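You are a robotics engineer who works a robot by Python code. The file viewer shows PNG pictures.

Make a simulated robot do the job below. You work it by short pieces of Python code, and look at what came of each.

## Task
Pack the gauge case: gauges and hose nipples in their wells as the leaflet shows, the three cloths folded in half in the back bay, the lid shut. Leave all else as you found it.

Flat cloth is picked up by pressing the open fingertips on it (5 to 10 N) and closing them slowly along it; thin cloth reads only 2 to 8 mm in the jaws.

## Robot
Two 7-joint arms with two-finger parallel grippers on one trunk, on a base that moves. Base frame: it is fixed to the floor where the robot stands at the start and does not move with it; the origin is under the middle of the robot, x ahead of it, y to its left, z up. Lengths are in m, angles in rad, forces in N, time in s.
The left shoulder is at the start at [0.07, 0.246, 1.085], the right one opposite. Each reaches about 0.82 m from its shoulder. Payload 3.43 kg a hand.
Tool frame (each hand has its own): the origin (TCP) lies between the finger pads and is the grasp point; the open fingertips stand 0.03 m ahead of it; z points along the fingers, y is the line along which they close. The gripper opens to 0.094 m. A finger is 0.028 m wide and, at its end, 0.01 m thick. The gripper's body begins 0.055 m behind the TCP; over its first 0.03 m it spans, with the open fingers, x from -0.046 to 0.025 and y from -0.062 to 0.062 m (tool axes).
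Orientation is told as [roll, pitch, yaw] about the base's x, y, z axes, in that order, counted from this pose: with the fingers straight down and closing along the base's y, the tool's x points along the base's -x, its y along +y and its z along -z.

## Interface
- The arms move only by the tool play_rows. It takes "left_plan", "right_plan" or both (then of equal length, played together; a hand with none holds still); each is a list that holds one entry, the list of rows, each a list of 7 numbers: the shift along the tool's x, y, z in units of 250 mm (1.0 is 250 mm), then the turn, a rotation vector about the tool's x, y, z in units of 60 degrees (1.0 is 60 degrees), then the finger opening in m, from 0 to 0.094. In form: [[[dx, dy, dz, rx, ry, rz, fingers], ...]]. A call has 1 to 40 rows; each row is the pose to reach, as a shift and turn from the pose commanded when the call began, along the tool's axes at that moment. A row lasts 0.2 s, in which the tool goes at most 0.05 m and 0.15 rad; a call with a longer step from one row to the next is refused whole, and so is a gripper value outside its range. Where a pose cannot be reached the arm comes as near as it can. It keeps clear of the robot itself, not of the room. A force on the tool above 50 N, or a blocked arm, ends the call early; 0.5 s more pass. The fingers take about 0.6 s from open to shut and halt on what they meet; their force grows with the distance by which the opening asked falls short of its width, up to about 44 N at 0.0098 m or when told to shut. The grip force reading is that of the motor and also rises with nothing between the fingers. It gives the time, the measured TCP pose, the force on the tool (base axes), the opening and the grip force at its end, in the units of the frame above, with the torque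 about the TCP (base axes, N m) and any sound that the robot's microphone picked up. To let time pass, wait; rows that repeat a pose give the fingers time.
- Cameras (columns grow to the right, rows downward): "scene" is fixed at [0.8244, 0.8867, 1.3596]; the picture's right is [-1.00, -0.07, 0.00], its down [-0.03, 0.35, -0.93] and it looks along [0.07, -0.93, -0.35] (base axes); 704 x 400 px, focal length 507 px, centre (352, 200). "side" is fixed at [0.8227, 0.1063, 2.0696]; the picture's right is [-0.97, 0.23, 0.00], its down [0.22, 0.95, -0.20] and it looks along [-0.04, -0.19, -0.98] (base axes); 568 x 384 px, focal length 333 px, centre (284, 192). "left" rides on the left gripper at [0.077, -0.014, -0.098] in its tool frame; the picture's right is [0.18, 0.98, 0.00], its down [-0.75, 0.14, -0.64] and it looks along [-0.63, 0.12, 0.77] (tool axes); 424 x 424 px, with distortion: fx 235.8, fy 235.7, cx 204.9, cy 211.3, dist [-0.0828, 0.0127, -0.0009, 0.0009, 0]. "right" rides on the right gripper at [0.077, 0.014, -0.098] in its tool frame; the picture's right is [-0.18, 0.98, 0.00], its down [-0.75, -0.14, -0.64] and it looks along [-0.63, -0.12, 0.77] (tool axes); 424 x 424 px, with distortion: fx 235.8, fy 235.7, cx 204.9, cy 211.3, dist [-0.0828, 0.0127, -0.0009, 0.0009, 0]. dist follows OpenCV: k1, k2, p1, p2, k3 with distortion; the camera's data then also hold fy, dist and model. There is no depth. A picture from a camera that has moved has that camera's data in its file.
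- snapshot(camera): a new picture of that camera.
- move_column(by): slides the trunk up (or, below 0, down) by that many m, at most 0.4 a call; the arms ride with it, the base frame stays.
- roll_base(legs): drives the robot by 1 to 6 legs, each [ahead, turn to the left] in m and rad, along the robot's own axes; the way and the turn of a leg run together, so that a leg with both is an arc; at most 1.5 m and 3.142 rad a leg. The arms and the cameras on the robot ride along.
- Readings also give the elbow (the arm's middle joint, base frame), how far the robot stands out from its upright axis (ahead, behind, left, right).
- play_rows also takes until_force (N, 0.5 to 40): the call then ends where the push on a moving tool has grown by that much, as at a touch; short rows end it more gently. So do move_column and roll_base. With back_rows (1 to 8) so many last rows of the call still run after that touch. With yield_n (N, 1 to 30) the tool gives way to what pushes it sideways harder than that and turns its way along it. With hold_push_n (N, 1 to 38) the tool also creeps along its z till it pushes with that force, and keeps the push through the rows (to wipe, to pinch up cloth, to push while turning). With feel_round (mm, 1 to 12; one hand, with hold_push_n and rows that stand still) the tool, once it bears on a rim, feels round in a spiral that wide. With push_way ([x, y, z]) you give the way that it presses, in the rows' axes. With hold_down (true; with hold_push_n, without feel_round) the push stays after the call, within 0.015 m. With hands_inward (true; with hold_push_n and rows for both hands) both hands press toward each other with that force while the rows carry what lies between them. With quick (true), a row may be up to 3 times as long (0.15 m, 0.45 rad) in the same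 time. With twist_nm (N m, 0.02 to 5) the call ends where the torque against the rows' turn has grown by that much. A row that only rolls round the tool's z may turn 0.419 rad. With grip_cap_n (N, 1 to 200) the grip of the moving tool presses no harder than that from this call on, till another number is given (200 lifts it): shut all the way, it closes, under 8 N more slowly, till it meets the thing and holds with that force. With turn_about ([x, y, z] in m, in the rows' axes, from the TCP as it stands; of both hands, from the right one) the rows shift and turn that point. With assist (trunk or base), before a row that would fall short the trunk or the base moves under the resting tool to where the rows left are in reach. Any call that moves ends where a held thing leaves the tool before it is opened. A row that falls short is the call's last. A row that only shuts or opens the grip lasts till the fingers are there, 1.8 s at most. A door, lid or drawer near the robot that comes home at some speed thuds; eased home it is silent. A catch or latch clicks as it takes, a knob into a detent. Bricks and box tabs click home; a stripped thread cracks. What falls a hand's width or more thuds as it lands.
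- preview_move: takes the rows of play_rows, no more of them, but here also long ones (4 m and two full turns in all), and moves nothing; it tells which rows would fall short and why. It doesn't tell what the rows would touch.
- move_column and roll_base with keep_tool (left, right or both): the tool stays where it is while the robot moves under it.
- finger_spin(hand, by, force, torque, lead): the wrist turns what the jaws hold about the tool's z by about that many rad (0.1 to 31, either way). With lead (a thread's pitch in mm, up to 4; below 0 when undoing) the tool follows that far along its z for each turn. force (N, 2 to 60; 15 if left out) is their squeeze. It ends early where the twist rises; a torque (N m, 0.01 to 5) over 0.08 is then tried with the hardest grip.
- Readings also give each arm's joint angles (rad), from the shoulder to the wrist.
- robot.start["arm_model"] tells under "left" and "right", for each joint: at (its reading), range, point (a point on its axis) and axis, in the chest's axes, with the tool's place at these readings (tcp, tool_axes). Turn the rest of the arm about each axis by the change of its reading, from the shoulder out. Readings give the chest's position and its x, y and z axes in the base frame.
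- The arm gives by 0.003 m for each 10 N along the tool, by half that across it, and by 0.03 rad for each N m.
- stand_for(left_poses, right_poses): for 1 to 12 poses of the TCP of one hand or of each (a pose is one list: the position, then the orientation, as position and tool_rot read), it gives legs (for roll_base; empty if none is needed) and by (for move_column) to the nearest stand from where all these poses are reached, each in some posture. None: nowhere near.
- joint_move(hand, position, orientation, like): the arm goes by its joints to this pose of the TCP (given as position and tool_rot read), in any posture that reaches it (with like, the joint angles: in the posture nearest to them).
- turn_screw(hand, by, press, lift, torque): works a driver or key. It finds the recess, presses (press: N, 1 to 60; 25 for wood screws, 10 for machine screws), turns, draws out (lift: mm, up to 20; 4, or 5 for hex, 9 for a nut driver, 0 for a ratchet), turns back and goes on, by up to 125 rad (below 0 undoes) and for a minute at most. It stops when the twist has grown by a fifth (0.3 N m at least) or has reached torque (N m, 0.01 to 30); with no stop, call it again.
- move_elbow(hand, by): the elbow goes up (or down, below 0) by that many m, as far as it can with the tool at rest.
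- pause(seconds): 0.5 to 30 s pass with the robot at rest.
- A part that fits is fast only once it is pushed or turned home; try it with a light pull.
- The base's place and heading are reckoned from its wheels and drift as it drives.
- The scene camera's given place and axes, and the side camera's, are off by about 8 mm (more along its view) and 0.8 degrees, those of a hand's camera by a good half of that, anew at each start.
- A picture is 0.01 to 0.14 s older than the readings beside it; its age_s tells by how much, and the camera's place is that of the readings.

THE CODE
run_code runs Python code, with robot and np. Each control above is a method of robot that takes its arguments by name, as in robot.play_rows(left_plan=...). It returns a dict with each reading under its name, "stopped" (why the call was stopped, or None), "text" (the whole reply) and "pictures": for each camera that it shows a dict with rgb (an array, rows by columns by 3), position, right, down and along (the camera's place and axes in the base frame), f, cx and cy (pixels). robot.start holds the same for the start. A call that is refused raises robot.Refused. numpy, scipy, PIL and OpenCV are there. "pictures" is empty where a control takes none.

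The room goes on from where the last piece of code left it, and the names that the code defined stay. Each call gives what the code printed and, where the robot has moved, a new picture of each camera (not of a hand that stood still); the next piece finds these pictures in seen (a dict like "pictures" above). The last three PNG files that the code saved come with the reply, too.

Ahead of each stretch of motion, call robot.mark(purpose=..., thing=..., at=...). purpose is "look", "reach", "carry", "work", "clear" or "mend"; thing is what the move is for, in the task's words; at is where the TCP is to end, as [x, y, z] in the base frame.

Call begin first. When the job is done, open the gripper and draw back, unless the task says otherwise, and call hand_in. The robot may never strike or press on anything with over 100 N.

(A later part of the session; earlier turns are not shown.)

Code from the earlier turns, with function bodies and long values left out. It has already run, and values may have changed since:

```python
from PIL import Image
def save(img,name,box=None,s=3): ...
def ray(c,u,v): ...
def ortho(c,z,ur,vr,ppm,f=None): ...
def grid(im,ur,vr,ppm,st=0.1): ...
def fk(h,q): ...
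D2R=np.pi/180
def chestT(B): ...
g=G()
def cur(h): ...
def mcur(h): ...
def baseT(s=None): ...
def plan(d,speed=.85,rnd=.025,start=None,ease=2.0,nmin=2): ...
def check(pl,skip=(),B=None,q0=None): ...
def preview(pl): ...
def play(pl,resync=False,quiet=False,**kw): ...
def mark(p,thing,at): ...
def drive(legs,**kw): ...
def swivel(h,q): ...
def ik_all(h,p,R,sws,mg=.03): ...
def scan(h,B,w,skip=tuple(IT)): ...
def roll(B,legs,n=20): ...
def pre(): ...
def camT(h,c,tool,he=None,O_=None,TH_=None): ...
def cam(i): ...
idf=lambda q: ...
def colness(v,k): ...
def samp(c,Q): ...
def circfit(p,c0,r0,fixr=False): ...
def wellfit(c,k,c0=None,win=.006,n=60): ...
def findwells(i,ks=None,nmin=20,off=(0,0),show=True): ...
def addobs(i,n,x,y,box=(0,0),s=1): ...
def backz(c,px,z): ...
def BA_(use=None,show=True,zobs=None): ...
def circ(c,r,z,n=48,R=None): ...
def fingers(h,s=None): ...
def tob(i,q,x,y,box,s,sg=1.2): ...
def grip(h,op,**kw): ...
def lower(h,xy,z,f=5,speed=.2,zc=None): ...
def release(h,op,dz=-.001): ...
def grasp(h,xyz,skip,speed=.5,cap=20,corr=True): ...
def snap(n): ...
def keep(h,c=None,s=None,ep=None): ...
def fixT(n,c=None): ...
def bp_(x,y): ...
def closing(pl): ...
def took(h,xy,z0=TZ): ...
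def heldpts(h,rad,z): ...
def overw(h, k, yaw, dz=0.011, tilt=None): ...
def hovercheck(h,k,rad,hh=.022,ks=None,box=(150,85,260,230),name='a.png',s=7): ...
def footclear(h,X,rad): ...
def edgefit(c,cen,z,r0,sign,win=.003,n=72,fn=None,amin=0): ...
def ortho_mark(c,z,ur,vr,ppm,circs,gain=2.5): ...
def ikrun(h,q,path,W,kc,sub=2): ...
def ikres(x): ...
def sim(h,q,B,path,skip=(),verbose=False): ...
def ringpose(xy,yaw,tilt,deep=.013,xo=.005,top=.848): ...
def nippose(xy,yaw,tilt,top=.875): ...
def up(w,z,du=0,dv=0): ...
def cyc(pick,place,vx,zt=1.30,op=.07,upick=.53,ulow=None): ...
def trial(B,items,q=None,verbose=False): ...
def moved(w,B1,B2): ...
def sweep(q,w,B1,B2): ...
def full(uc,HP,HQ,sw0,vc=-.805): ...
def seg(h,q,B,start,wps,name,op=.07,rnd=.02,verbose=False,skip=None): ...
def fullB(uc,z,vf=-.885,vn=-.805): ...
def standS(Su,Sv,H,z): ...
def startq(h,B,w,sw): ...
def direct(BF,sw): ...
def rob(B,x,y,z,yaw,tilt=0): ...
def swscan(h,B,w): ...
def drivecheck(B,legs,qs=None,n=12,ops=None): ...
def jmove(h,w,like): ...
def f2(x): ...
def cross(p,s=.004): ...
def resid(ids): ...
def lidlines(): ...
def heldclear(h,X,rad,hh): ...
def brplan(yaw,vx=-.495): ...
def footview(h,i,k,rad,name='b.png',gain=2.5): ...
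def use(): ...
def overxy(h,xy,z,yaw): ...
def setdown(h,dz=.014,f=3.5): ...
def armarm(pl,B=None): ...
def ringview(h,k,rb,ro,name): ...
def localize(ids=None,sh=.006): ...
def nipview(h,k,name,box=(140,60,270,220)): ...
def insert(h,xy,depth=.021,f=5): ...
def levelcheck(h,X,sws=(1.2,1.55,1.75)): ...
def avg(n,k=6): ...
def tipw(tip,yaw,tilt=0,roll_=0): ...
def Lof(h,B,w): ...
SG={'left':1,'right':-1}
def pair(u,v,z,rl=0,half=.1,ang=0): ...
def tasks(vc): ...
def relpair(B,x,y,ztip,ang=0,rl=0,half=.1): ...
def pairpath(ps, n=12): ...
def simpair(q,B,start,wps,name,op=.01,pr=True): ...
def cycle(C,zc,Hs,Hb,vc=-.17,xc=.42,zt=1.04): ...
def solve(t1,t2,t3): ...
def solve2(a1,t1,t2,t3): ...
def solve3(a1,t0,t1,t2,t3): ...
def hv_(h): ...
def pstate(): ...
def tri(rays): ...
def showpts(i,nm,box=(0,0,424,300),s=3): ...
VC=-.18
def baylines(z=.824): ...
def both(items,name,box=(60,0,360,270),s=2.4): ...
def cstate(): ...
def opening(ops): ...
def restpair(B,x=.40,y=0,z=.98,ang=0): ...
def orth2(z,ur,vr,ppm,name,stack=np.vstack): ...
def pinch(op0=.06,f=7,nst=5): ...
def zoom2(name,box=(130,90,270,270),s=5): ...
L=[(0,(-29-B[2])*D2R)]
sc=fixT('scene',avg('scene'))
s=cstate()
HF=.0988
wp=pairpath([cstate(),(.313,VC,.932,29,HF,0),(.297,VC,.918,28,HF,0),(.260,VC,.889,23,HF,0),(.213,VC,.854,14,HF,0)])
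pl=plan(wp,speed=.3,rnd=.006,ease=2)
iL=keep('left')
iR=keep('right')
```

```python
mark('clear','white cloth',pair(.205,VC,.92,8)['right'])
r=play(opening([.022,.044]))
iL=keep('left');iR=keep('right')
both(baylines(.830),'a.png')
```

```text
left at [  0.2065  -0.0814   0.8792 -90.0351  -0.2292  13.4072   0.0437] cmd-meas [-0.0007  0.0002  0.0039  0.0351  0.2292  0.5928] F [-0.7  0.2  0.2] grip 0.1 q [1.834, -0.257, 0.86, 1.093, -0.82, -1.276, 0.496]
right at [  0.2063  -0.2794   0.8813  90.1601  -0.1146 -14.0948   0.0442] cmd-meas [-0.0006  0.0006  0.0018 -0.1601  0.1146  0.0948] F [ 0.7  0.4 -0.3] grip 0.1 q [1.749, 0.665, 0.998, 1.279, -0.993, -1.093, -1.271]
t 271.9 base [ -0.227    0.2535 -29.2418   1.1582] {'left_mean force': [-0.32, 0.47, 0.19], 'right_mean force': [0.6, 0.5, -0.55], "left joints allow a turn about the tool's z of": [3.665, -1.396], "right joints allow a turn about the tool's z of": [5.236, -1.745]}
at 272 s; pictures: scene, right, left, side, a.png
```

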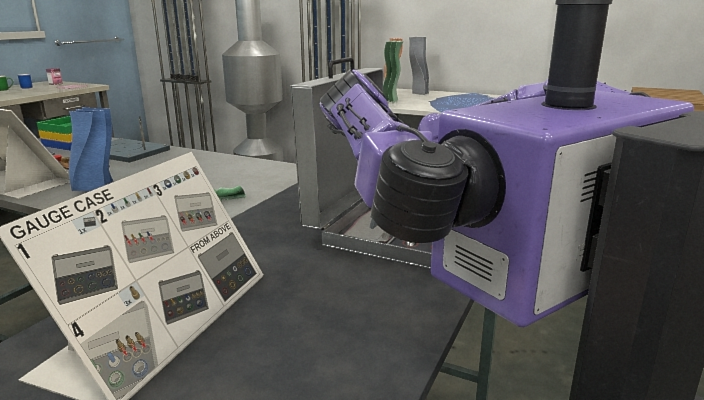

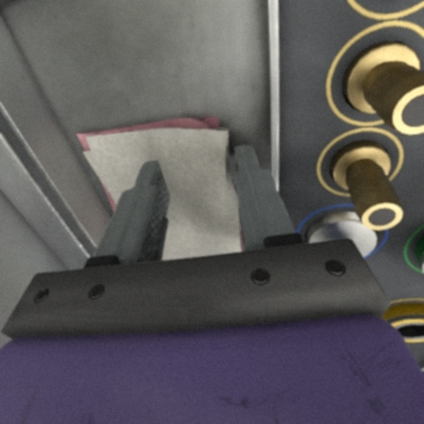

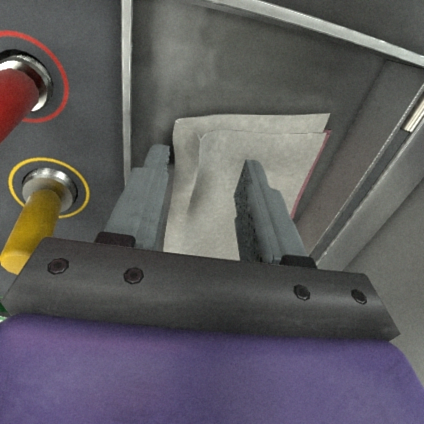

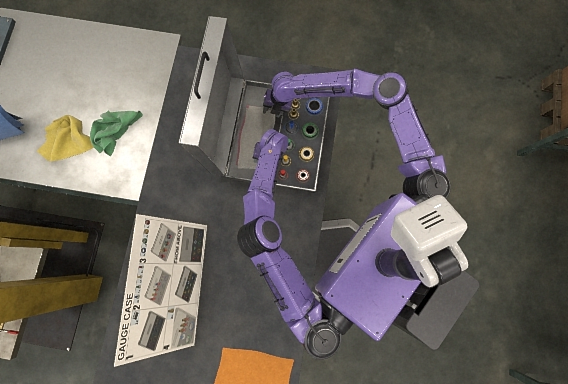

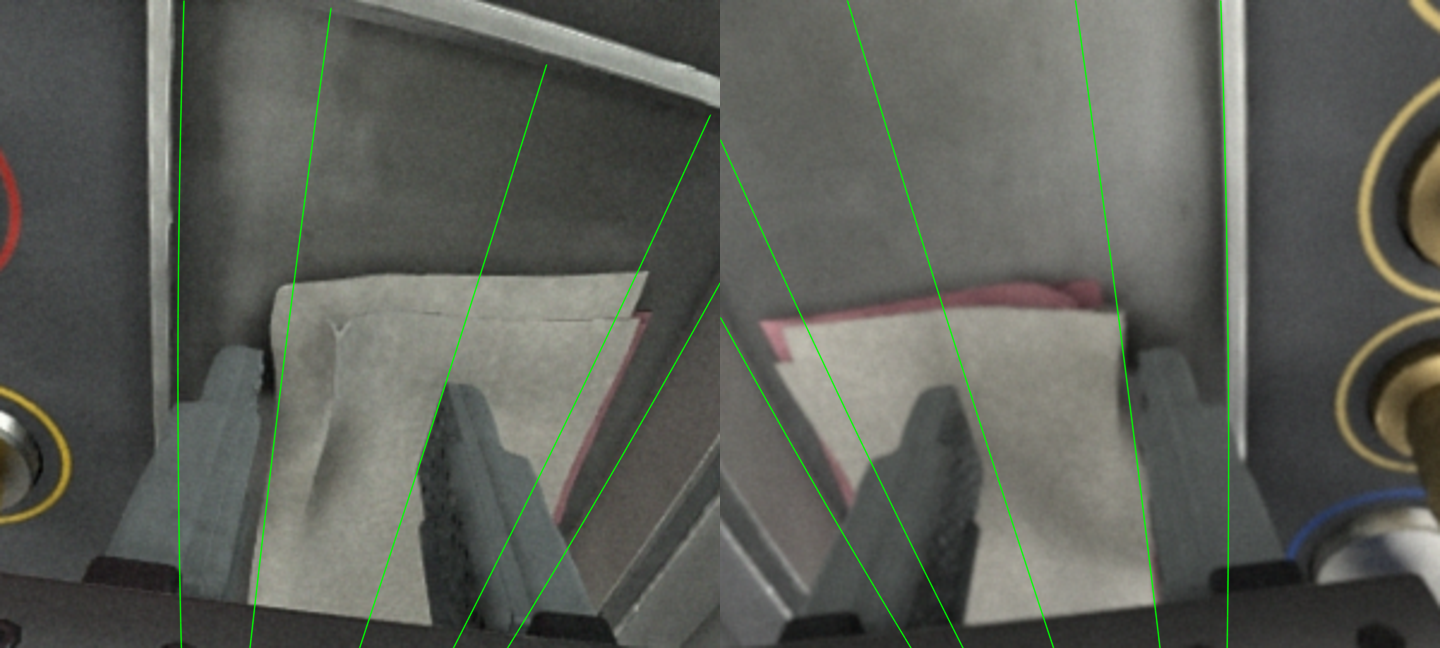

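```python
B=baseT();s=cstate()
wp=pairpath([s,(.212,VC,.90,11,.1,0),(.205,VC+.01,.955,6,.1,0),restpair(B,.42,0.01,.99,-8)])
for h in SG: wp[h][-1]=wp[h][-1]+[.06]
pl=plan(wp,speed=.75,rnd=.012);check(pl);print(preview(pl)[:100])
r=play(pl)
sd=fixT('side',avg('side'));ur,vr=(0,.40),(-.42,.04)
Image.fromarray(grid(ortho(sd,.832,ur,vr,2000,idf),ur,vr,2000,.05)).save('a.png')
B=baseT();q={h:np.array(g.st[h+'_joint angles']) for h in SG}
for H in(40,44,48):
    drivecheck(B,[(0,(H-B[2])*D2R)]);B2=B.copy();B2[2]=H;st={h:moved(cur(h),B,B2) for h in SG}
    hv=pair(.108,.722,.88);pk=pair(.108,.722,.822);q2,_=simpair(q,B2,st,{h:[hv[h],pk[h]] for h in SG},'pick',.06)
    c,Rb=chestT(B2);print((fk('left',q2['left'])[2][3]@Rb.T+c).round(2))
```

```text
left 12 rows; ik err ('lim', (0.16, 2), 'L', 0.393, 0.561, 'sw', 1.17) arm ('lid', 0.114) hand ('yp_', 0.024) q [ 2.1   0.67  1.15  1.98 -0.73 -1.62 -0.04]
  right 12 rows; ik err ('lim', (0.46, 4), 'L', 0.375, 0.541, 'sw', 0.82) arm ('lid', 0.128) hand ('na_', 0.027) q [ 2.43  0.47  0.87  2.06 -0.59 -1.29  0.08]
every row is in reach
left at [   0.2063    0.1363    1.0163 -127.0482    0.2865   -0.4011    0.06  ] cmd-meas [-0.0014  0.0004  0.0037 -0.1936 -0.2865  0.4011] F [-0.1 -0.3 -0.1] grip 0.1 q [2.178, 0.632, 1.059, 1.977, -0.707, -1.527, -0.101]
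right at [ 0.0843 -0.0223  1.0176 52.746  -0.1719  0.      0.0597] cmd-meas [-0.0005 -0.0002  0.0024  0.0123  0.1719  0.    ] F [-0.1 -0.8 -0.1] grip 0.0 q [2.389, 0.49, 0.894, 2.058, -0.62, -1.316, 0.115]
t 275.0 base [ -0.227    0.2537 -29.2452   1.1591] {"left joints allow a turn about the tool's z of": [3.665, -4.189], "right joints allow a turn about the tool's z of": [3.84, -4.189]}
end [-0.227  0.254 40.   ] {'column': 0.149, 'chest': 0.189, 'left arm lid': 0.148, 'left hand lid': 0.141, 'right arm lid': 0.17, 'right hand rp_': 0.085, 'left hand leaflet': 0.173, 'right hand lid': 0.16}
   pick 9 l (0.55, 4) 0.398 0.565 1.14 ('table', 0.149) ('table', 0.087) r (0.15, 2) 0.38 0.54 0.57 ('table', 0.149) ('table', 0.087) 0.092
[-0.2   0.74  1.16]
end [-0.227  0.254 44.   ] {'column': 0.14, 'chest': 0.189, 'left arm lid': 0.148, 'left hand lid': 0.141, 'right arm lid': 0.17, 'right hand rp_': 0.085, 'left hand leaflet': 0.173, 'right hand lid': 0.162}
   pick 9 l (0.56, 4) 0.399 0.582 1.16 ('table', 0.149) ('table', 0.087) r (0.22, 2) 0.38 0.523 0.54 ('table', 0.149) ('table', 0.087) 0.09
[-0.2   0.73  1.15]
end [-0.227  0.254 48.   ] {'column': 0.131, 'chest': 0.189, 'left arm lid': 0.148, 'left hand lid': 0.141, 'right arm lid': 0.17, 'right hand rp_': 0.085, 'left hand leaflet': 0.173, 'right hand lid': 0.165}
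   pick 9 l (0.56, 4) 0.4 0.6 1.19 ('table', 0.149) ('table', 0.087) r (0.29, 2) 0.379 0.506 0.52 ('table', 0.149) ('table', 0.087) 0.088
[-0.19  0.7   1.14]
at 275 s; pictures: scene, right, left, side, a.png
```

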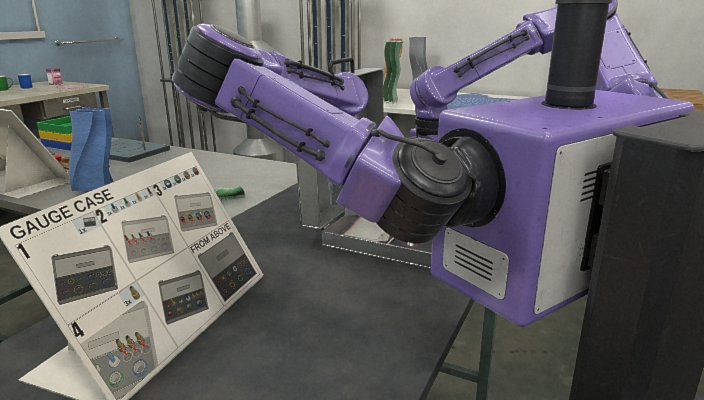

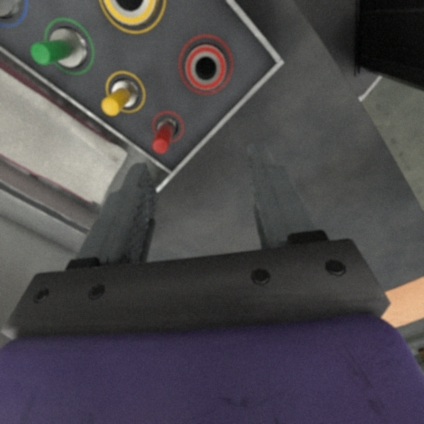

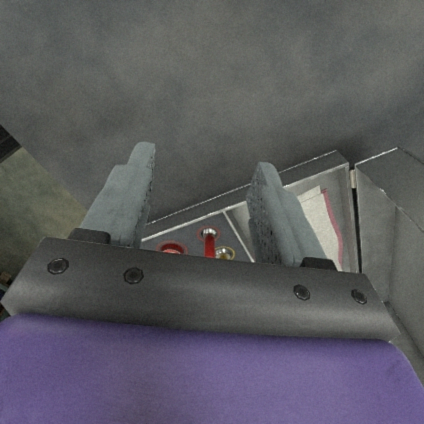

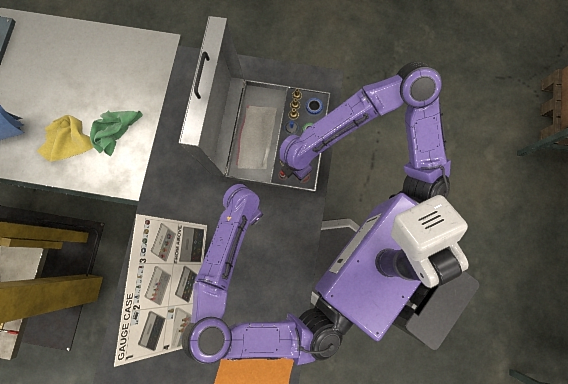

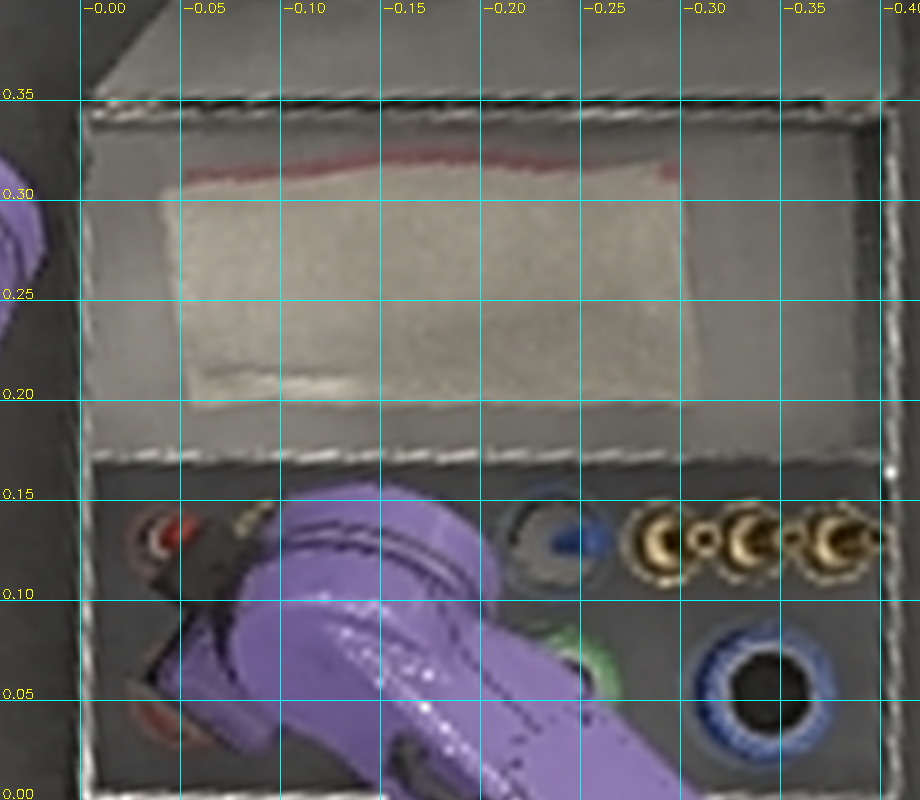

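```python
mark('reach','orange cloth',pair(.108,.722,.827)['right'])
r=drive([(0,(41-B[2])*D2R)])
g.ep+=1;g.EP[g.ep]=(g.O.copy(),g.TH)
iL=keep('left');iR=keep('right');orth2(.8215,(-.07,.32),(.50,.96),1400,'b.png',np.hstack)
s=cstate();wp=pairpath([s,(.108,.722,.90,0,.1,0)])
pl=plan(wp,ease=2.5);check(pl);print(armarm(pl),preview(pl)[:100])
r=play(pl)
iL=keep('left');iR=keep('right');orth2(.8215,(-.07,.30),(.56,.92),1900,'a.png',np.hstack)
```

```text
left at [  0.0271   0.6246   1.0163 -56.2306   0.1719  -0.5157   0.06  ] cmd-meas [-0.0008 -0.0012  0.0037 -0.1942 -0.2861  0.4007] F [-0.1  0.2 -0.3] grip 0.1 q [2.18, 0.63, 1.058, 1.976, -0.705, -1.527, -0.103]
right at [  0.1364   0.457    1.0177 123.5635  -0.1146   0.       0.0597] cmd-meas [ 0.     -0.0005  0.0024  0.0123  0.1719 -0.    ] F [ 0.4 -0.1 -0.1] grip 0.0 q [2.389, 0.49, 0.894, 2.056, -0.618, -1.316, 0.113]
t 278.6 base [-0.2268  0.2538 41.5273  1.1591] 
  left 8 rows; ik err ('lim', (0.55, 4), 'L', 0.398, 0.561, 'sw', 1.2) arm ('table', 0.227) hand ('table', 0.165) q [ 1.74  0.48  1.14  1.12 -0.81 -1.58 -1.25]
  right 8 rows; ik err ('lim', (0.24, 2), 'L', 0.379, 0.522, 'sw', 0.56) arm ('lid', 0.185) hand ('table', 0.165) q [ 2.12 -0.16  0.76  1.37 -0.38 -1.15  0.47]
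0.096 every row is in reach
left at [  0.1078   0.8232   0.9245 -89.634    0.8021  -0.2292   0.06  ] cmd-meas [ 0.0002 -0.0012  0.0055 -0.366  -0.8021  0.2292] F [-0.1  0.2 -0.2] grip 0.0 q [1.71, 0.48, 1.169, 1.1, -0.813, -1.599, -1.253]
right at [ 0.108   0.6226  0.9269 90.1601 -0.4011 -0.2865  0.0597] cmd-meas [-0.     -0.0006  0.0031 -0.1601  0.4011  0.2865] F [ 1.  -0.9  0. ] grip 0.1 q [2.056, -0.113, 0.834, 1.36, -0.485, -1.208, 0.545]
t 280.8 base [-0.2271  0.2542 41.4928  1.1594] {"left joints allow a turn about the tool's z of": [1.92, -5.061], "right joints allow a turn about the tool's z of": [1.571, -4.014]}
at 281 s; pictures: scene, right, left, side, b.png, a.png
```

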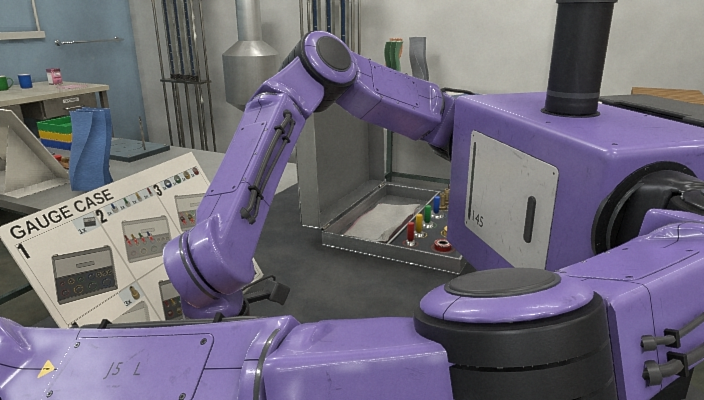

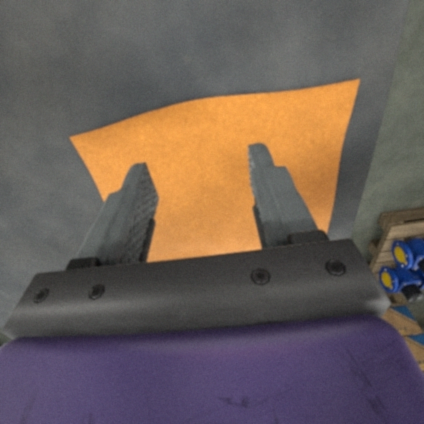

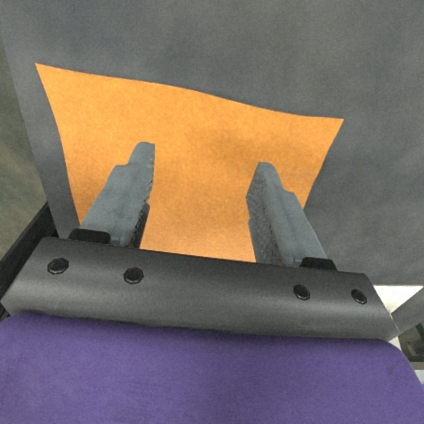

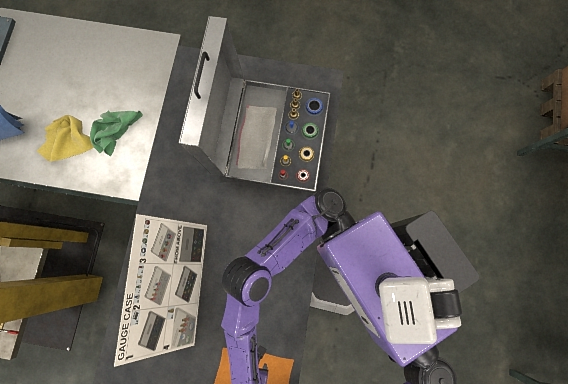

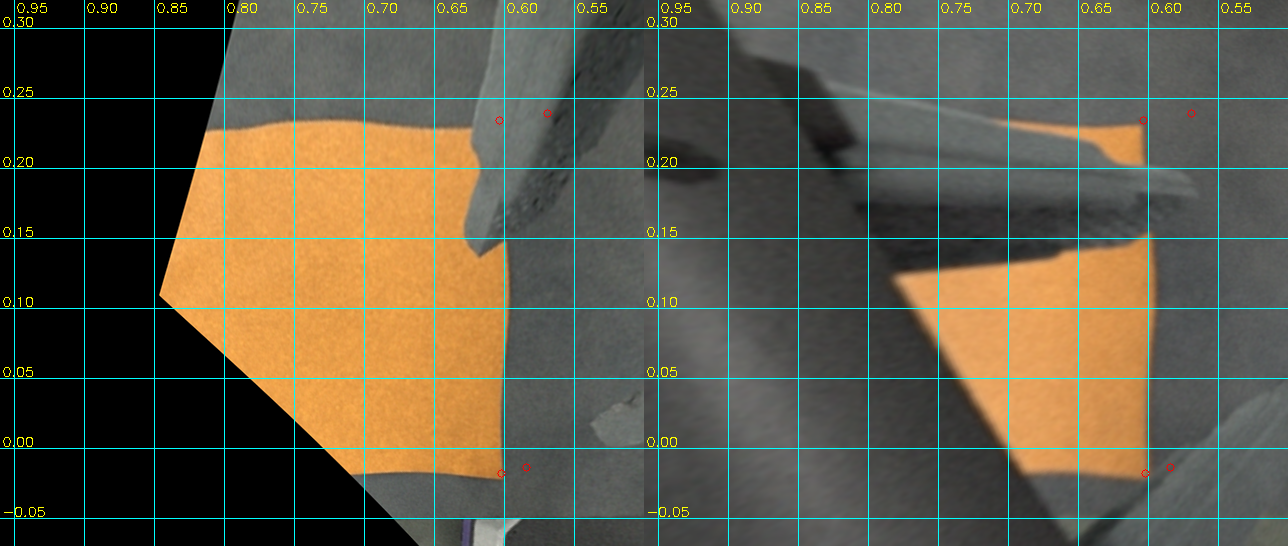

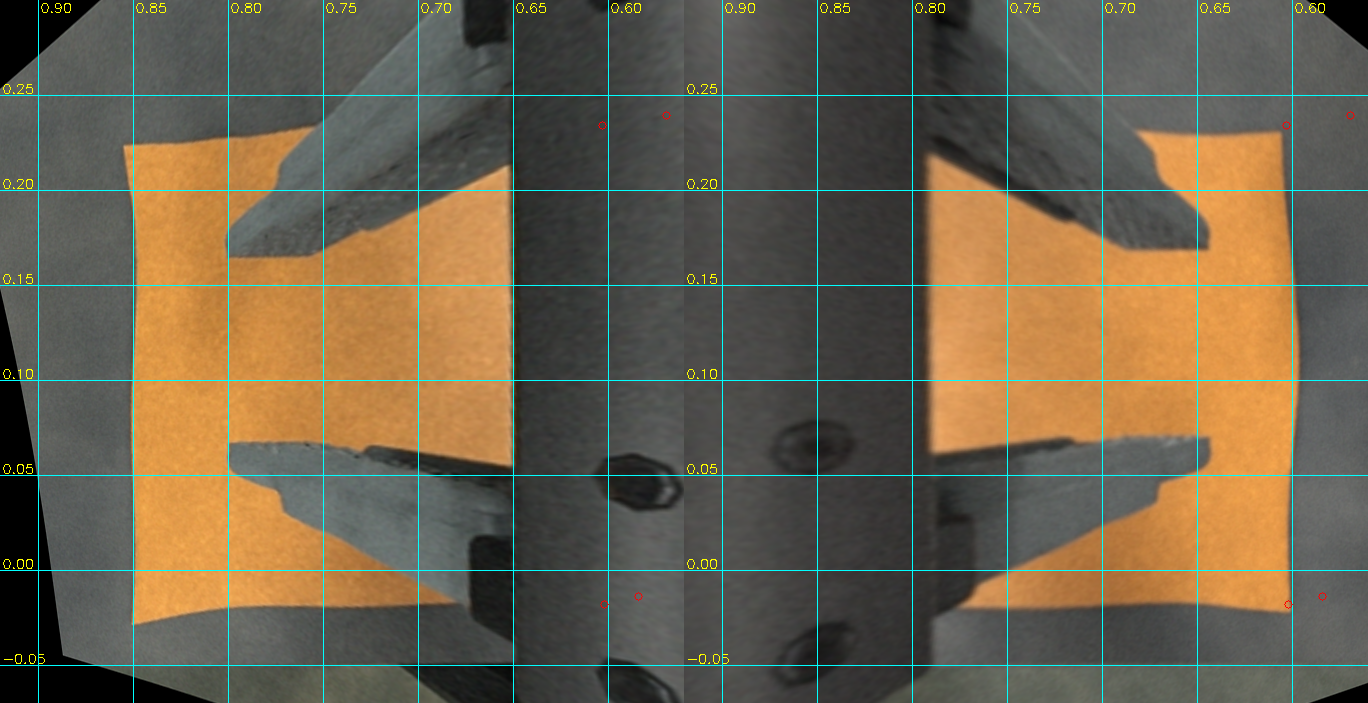

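```python
PK=(.102,.7235);AN=1.4
pk=pair(*PK,.826,0,.1,AN)
for h in SG: pk[h][:3]=list(np.array(pk[h][:3])+(cur(h)-mcur(h))[:3]*.9)
pl=plan({h:[pk[h]+[.06]] for h in SG},speed=.6,ease=2.5)
check(pl);print(preview(pl)[:150])
mark('reach','orange cloth',pk['right'])
r=play(pl,quiet=True);print(mcur('left'),mcur('right'))
assert not r['stopped'] and max(abs(mcur(h)[2]-.856) for h in SG)<.003
mark('work','orange cloth',pair(*PK,.822,0,.1,AN)['right'])
r=pinch()
iL=keep('left');iR=keep('right');orth2(.8225,(-.07,.28),(.56,.92),1900,'a.png',np.hstack);zoom2('b.png');print(pstate())
```

```text
left 5 rows; ik err ('lim', (0.87, 2), 'L', 0.56, 0.563, 'sw', 1.16) arm ('table', 0.158) hand ('table', 0.096) q [ 1.64  0.47  1.09  1.1  -0.9  -1.43 -1.3 ]
  right 5 rows; ik err ('lim', (0.23, 2), 'L', 0.522, 0.532, 'sw', 0.66) arm ('table', 0.156) hand ('table', 0.094) q [ 1.93 -0.17  0.76  1.31 -0.57 -1.07  0.49]
every row is in reach
[  0.0997   0.8227   0.8553 -88.66     0.6303   0.2292   0.06  ] [ 0.105   0.6232  0.8555 91.2487 -0.1719  0.      0.0597]
resync left [ 0.0002 -0.0006 -0.0094]
resync right [-0.0006 -0.     -0.0074]
left at [  0.1002   0.8219   0.8516 -88.3162   0.2865  -0.1146   0.0024] cmd-meas [0. 0. 0. 0. 0. 0.] F [0.2 1.1 6.4] grip 39.3 q [1.581, 0.466, 1.148, 1.068, -0.932, -1.44, -1.295]
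right at [ 0.1039  0.6227  0.8514 91.1341  0.1146 -0.2865  0.003 ] cmd-meas [0. 0. 0. 0. 0. 0.] F [ 0.5 -0.4  7.7] grip 43.2 q [1.902, -0.183, 0.747, 1.293, -0.588, -1.059, 0.499]
t 286.6 base [-0.228   0.2526 41.4856  1.1613] {'left_mean force': [0.34, 0.31, 6.08], 'right_mean force': [0.14, 0.13, 6.01], "left joints allow a turn about the tool's z of": [1.745, -5.061], "right joints allow a turn about the tool's z of": [1.396, -3.84]}
[0.1021 0.7223 0.8215 0.0859 0.0995 1.127 ]
at 287 s; pictures: scene, right, left, side, a.png, b.png
```

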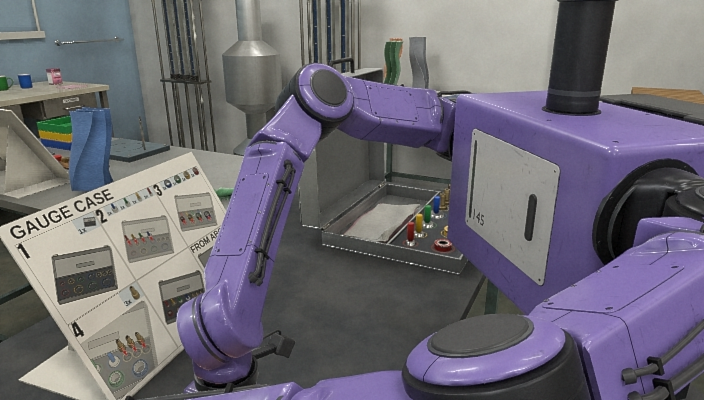

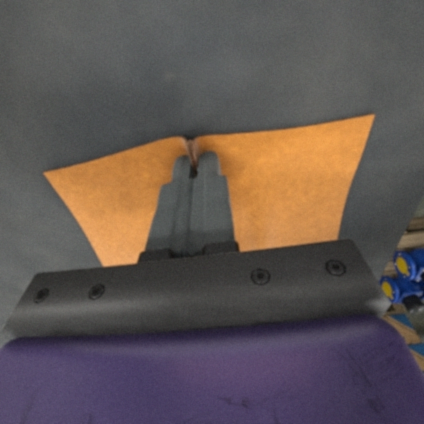

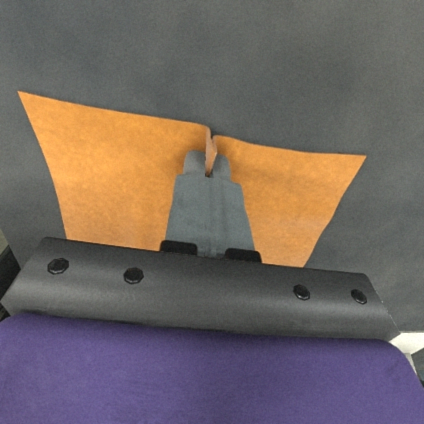

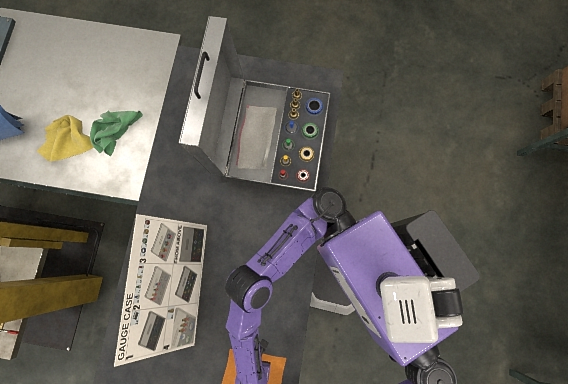

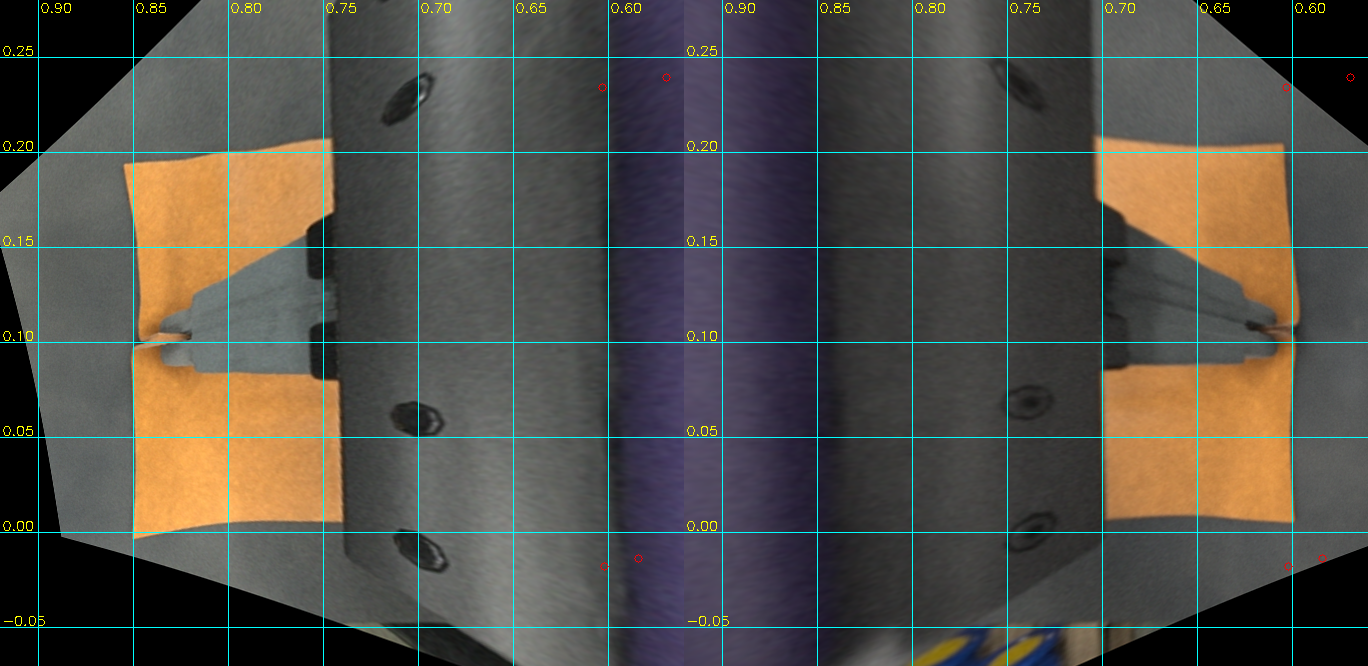

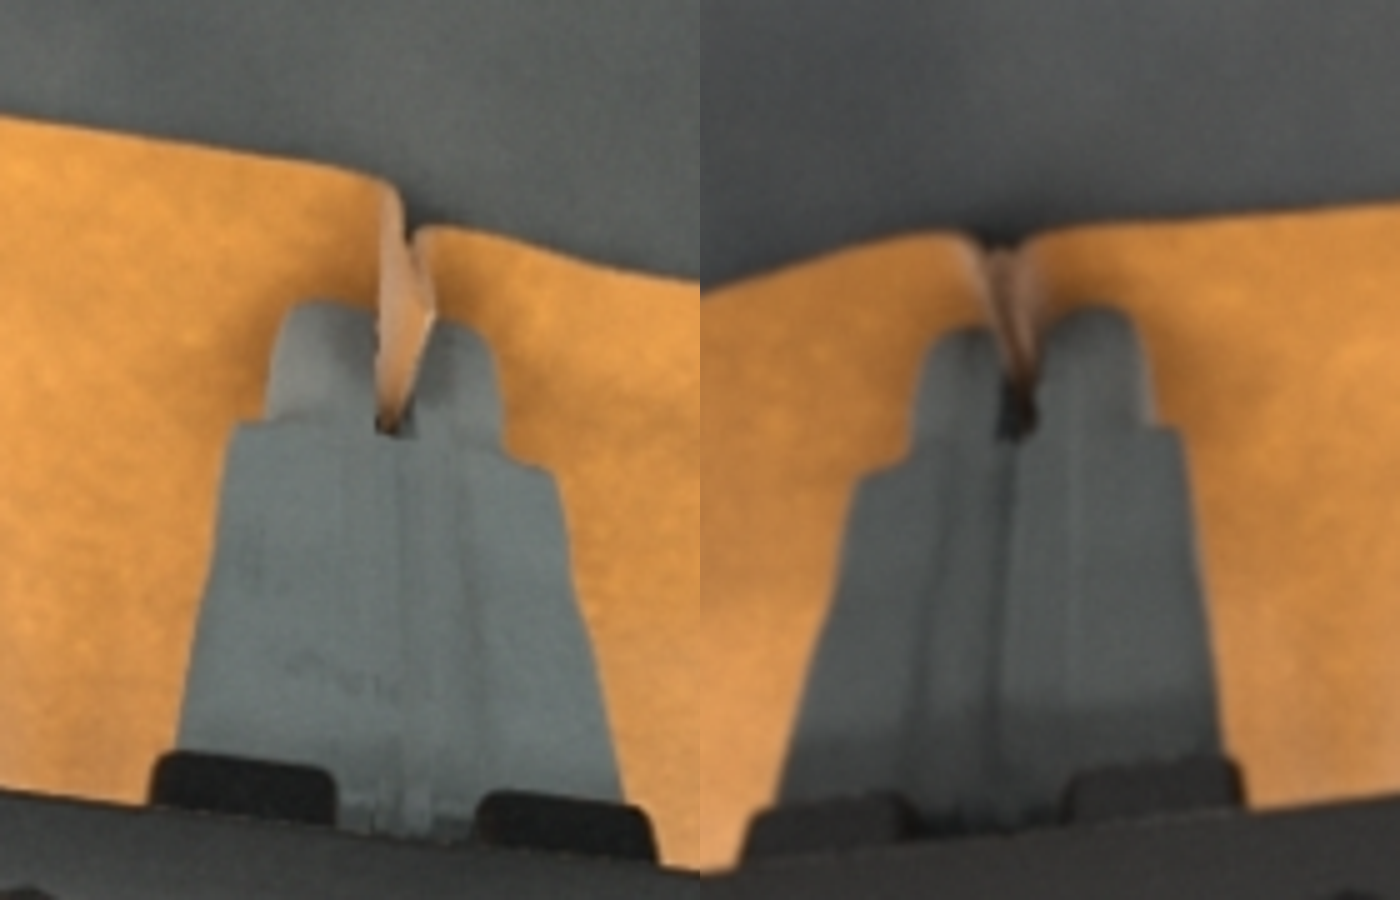

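```python
s=pstate();B=baseT();HF=.0993
cp=list(restpair(B,.41,0.01,1.045,-5));cp[4]=HF
wp=pairpath([s,(s[0],s[1],.945,0,HF,s[5]),cp])
pl=plan(wp,speed=.6,ease=3);check(pl);print(armarm(pl),preview(pl)[:100])
mark('carry','orange cloth',pair(.315,VC,.95,30)['right'])
r=play(pl)
zoom2('a.png',(130,60,270,220));print(pstate())
sc=fixT('scene',avg('scene'));iS=keep('left');Image.fromarray(sc['rgb']).save('b.png')
B=baseT();L=[(0,(-29-B[2])*D2R)];drivecheck(B,L)
```

```text
left 16 rows; ik err ('lim', (0.51, 4), 'L', 0.389, 0.567, 'sw', 1.11) arm ('table', 0.153) hand ('table', 0.091) q [ 2.27  0.67  1.14  2.   -0.56 -1.68  0.02]
  right 16 rows; ik err ('lim', (0.22, 2), 'L', 0.381, 0.534, 'sw', 0.93) arm ('table', 0.153) hand ('table', 0.091) q [ 2.42  0.56  1.01  2.03 -0.5  -1.52  0.13]
0.096 every row is in reach
left at [  0.0123   0.6124   1.0717 -53.7669   0.1146   0.1146   0.0024] cmd-meas [ 0.0012 -0.0009  0.0033  0.2525 -0.1146 -0.1146] F [ 1.1 -0.6 -0.4] grip 38.4 q [2.334, 0.651, 1.072, 2.011, -0.545, -1.614, -0.033]
right at [  0.1338   0.4534   1.0723 126.7721  -0.       0.2865   0.003 ] cmd-meas [-0.0022 -0.0015  0.0027 -0.2865  0.     -0.2865] F [-0.4  0.7 -0.6] grip 42.7 q [2.47, 0.532, 0.962, 2.025, -0.463, -1.475, 0.072]
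t 290.3 base [-0.227   0.2539 41.4928  1.1586] {"left joints allow a turn about the tool's z of": [3.84, -4.014], "right joints allow a turn about the tool's z of": [3.665, -4.189]}
[ 0.073   0.5328  1.042  -0.0859  0.1001 37.3111]
end [ -0.227   0.254 -29.   ] {'column': 0.146, 'chest': 0.189, 'right arm lid': 0.178, 'right hand lid': 0.166, 'left arm lid': 0.178, 'left hand lid': 0.162, 'right hand rp_': 0.143}
at 291 s; pictures: scene, right, left, side, a.png, b.png
```

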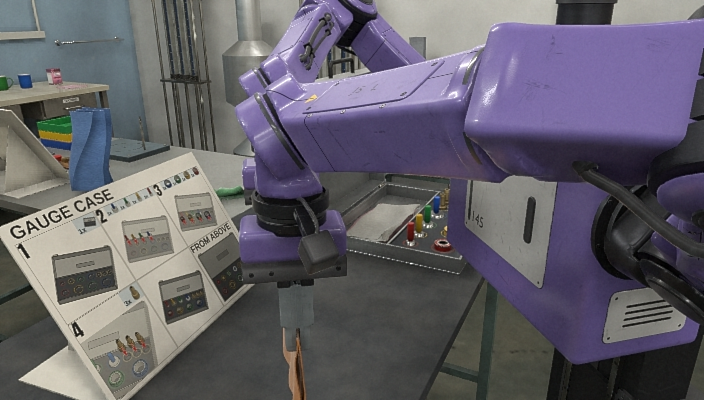

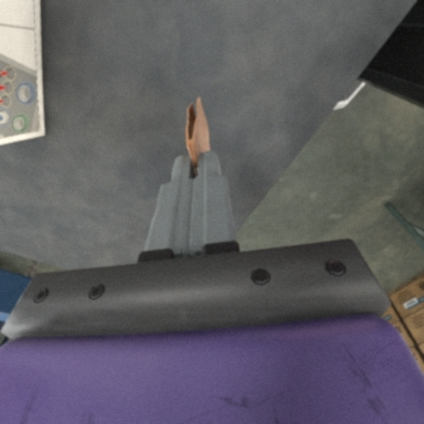

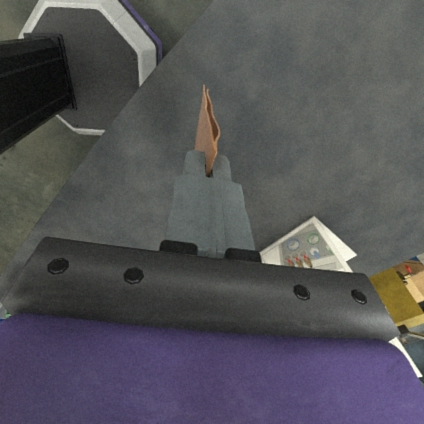

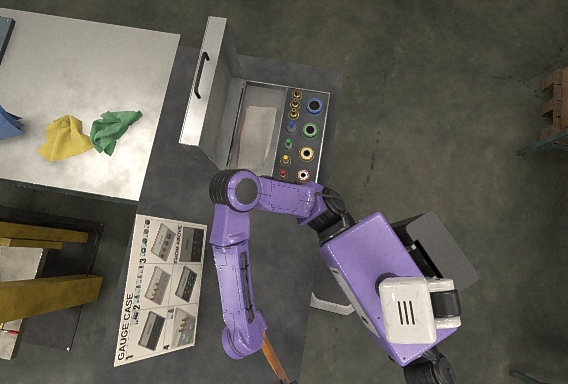

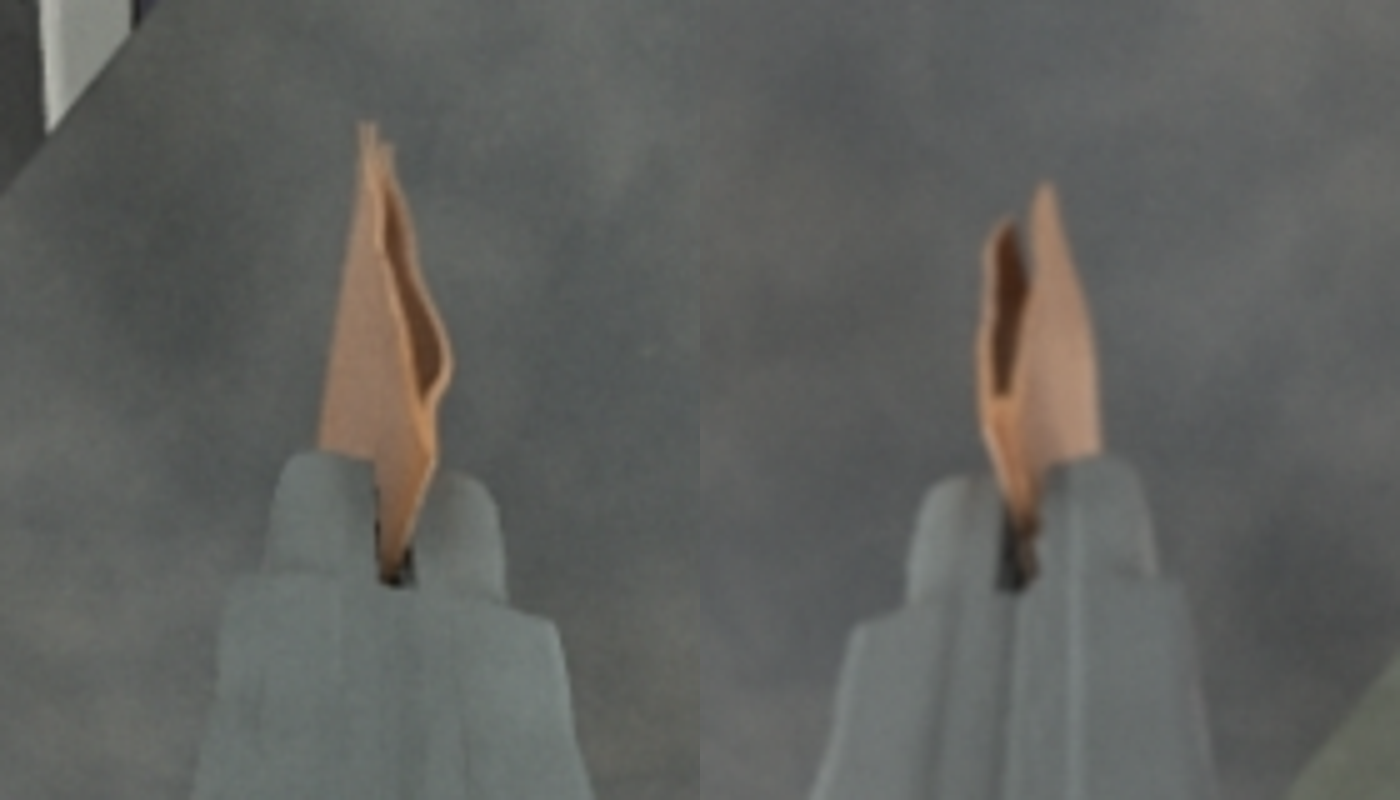

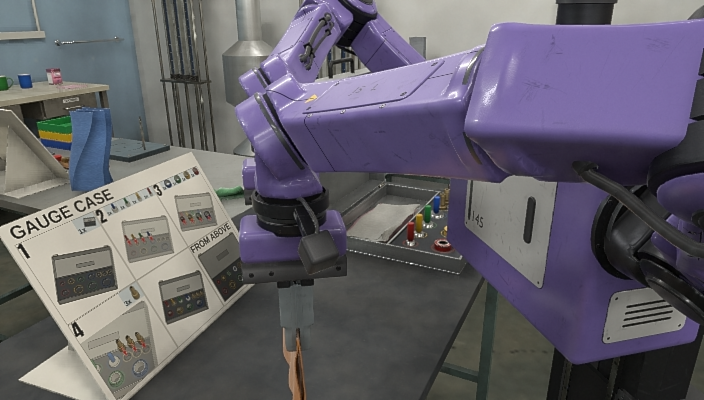

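```python
r=drive(L)
g.ep+=1;g.EP[g.ep]=(g.O.copy(),g.TH)
iL=keep('left');iR=keep('right');showpts(iR,'a.png',(0,0,424,260),2.5);showpts(iL,'b.png',(0,40,424,300),2.5)
s=cstate();HF=.0992
wp=pairpath([s,(.235,-.125,1.04,16,HF,-5),(.30,VC,.995,27,HF,0),(.314,VC,.952,29,HF,0)])
pl=plan(wp,speed=.6,ease=3);check(pl);print(armarm(pl),preview(pl)[:100])
```

```text
left at [   0.1899    0.1426    1.0707 -124.5272    0.2292    0.        0.0024] cmd-meas [-0.0004 -0.0014  0.0033  0.2523 -0.1151 -0.1151] F [-1.1 -1.7 -0.6] grip 38.8 q [2.332, 0.649, 1.07, 2.009, -0.545, -1.609, -0.033]
right at [ 0.0783 -0.0234  1.0717 55.3816  0.1146  0.2865  0.003 ] cmd-meas [-0.0021  0.0017  0.0027 -0.2865 -0.     -0.2859] F [ 1.   1.4 -0.4] grip 43.6 q [2.47, 0.532, 0.96, 2.026, -0.463, -1.471, 0.073]
t 294.1 base [ -0.2271   0.2535 -29.6142   1.1586] 
  left 16 rows; ik err ('lim', (0.21, 2), 'L', 0.391, 0.573, 'sw', 0.74) arm ('lid', 0.089) hand ('lid', 0.021) q [ 1.96 -0.19  0.88  1.03 -0.95 -1.41  0.49]
  right 16 rows; ik err ('lim', (0.49, 4), 'L', 0.382, 0.571, 'sw', 1.02) arm ('lid', 0.089) hand ('lid', 0.021) q [ 1.86  0.47  0.95  1.04 -0.77 -0.94 -1.46]
0.096 every row is in reach
at 295 s; pictures: scene, right, left, side, a.png, b.png
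```

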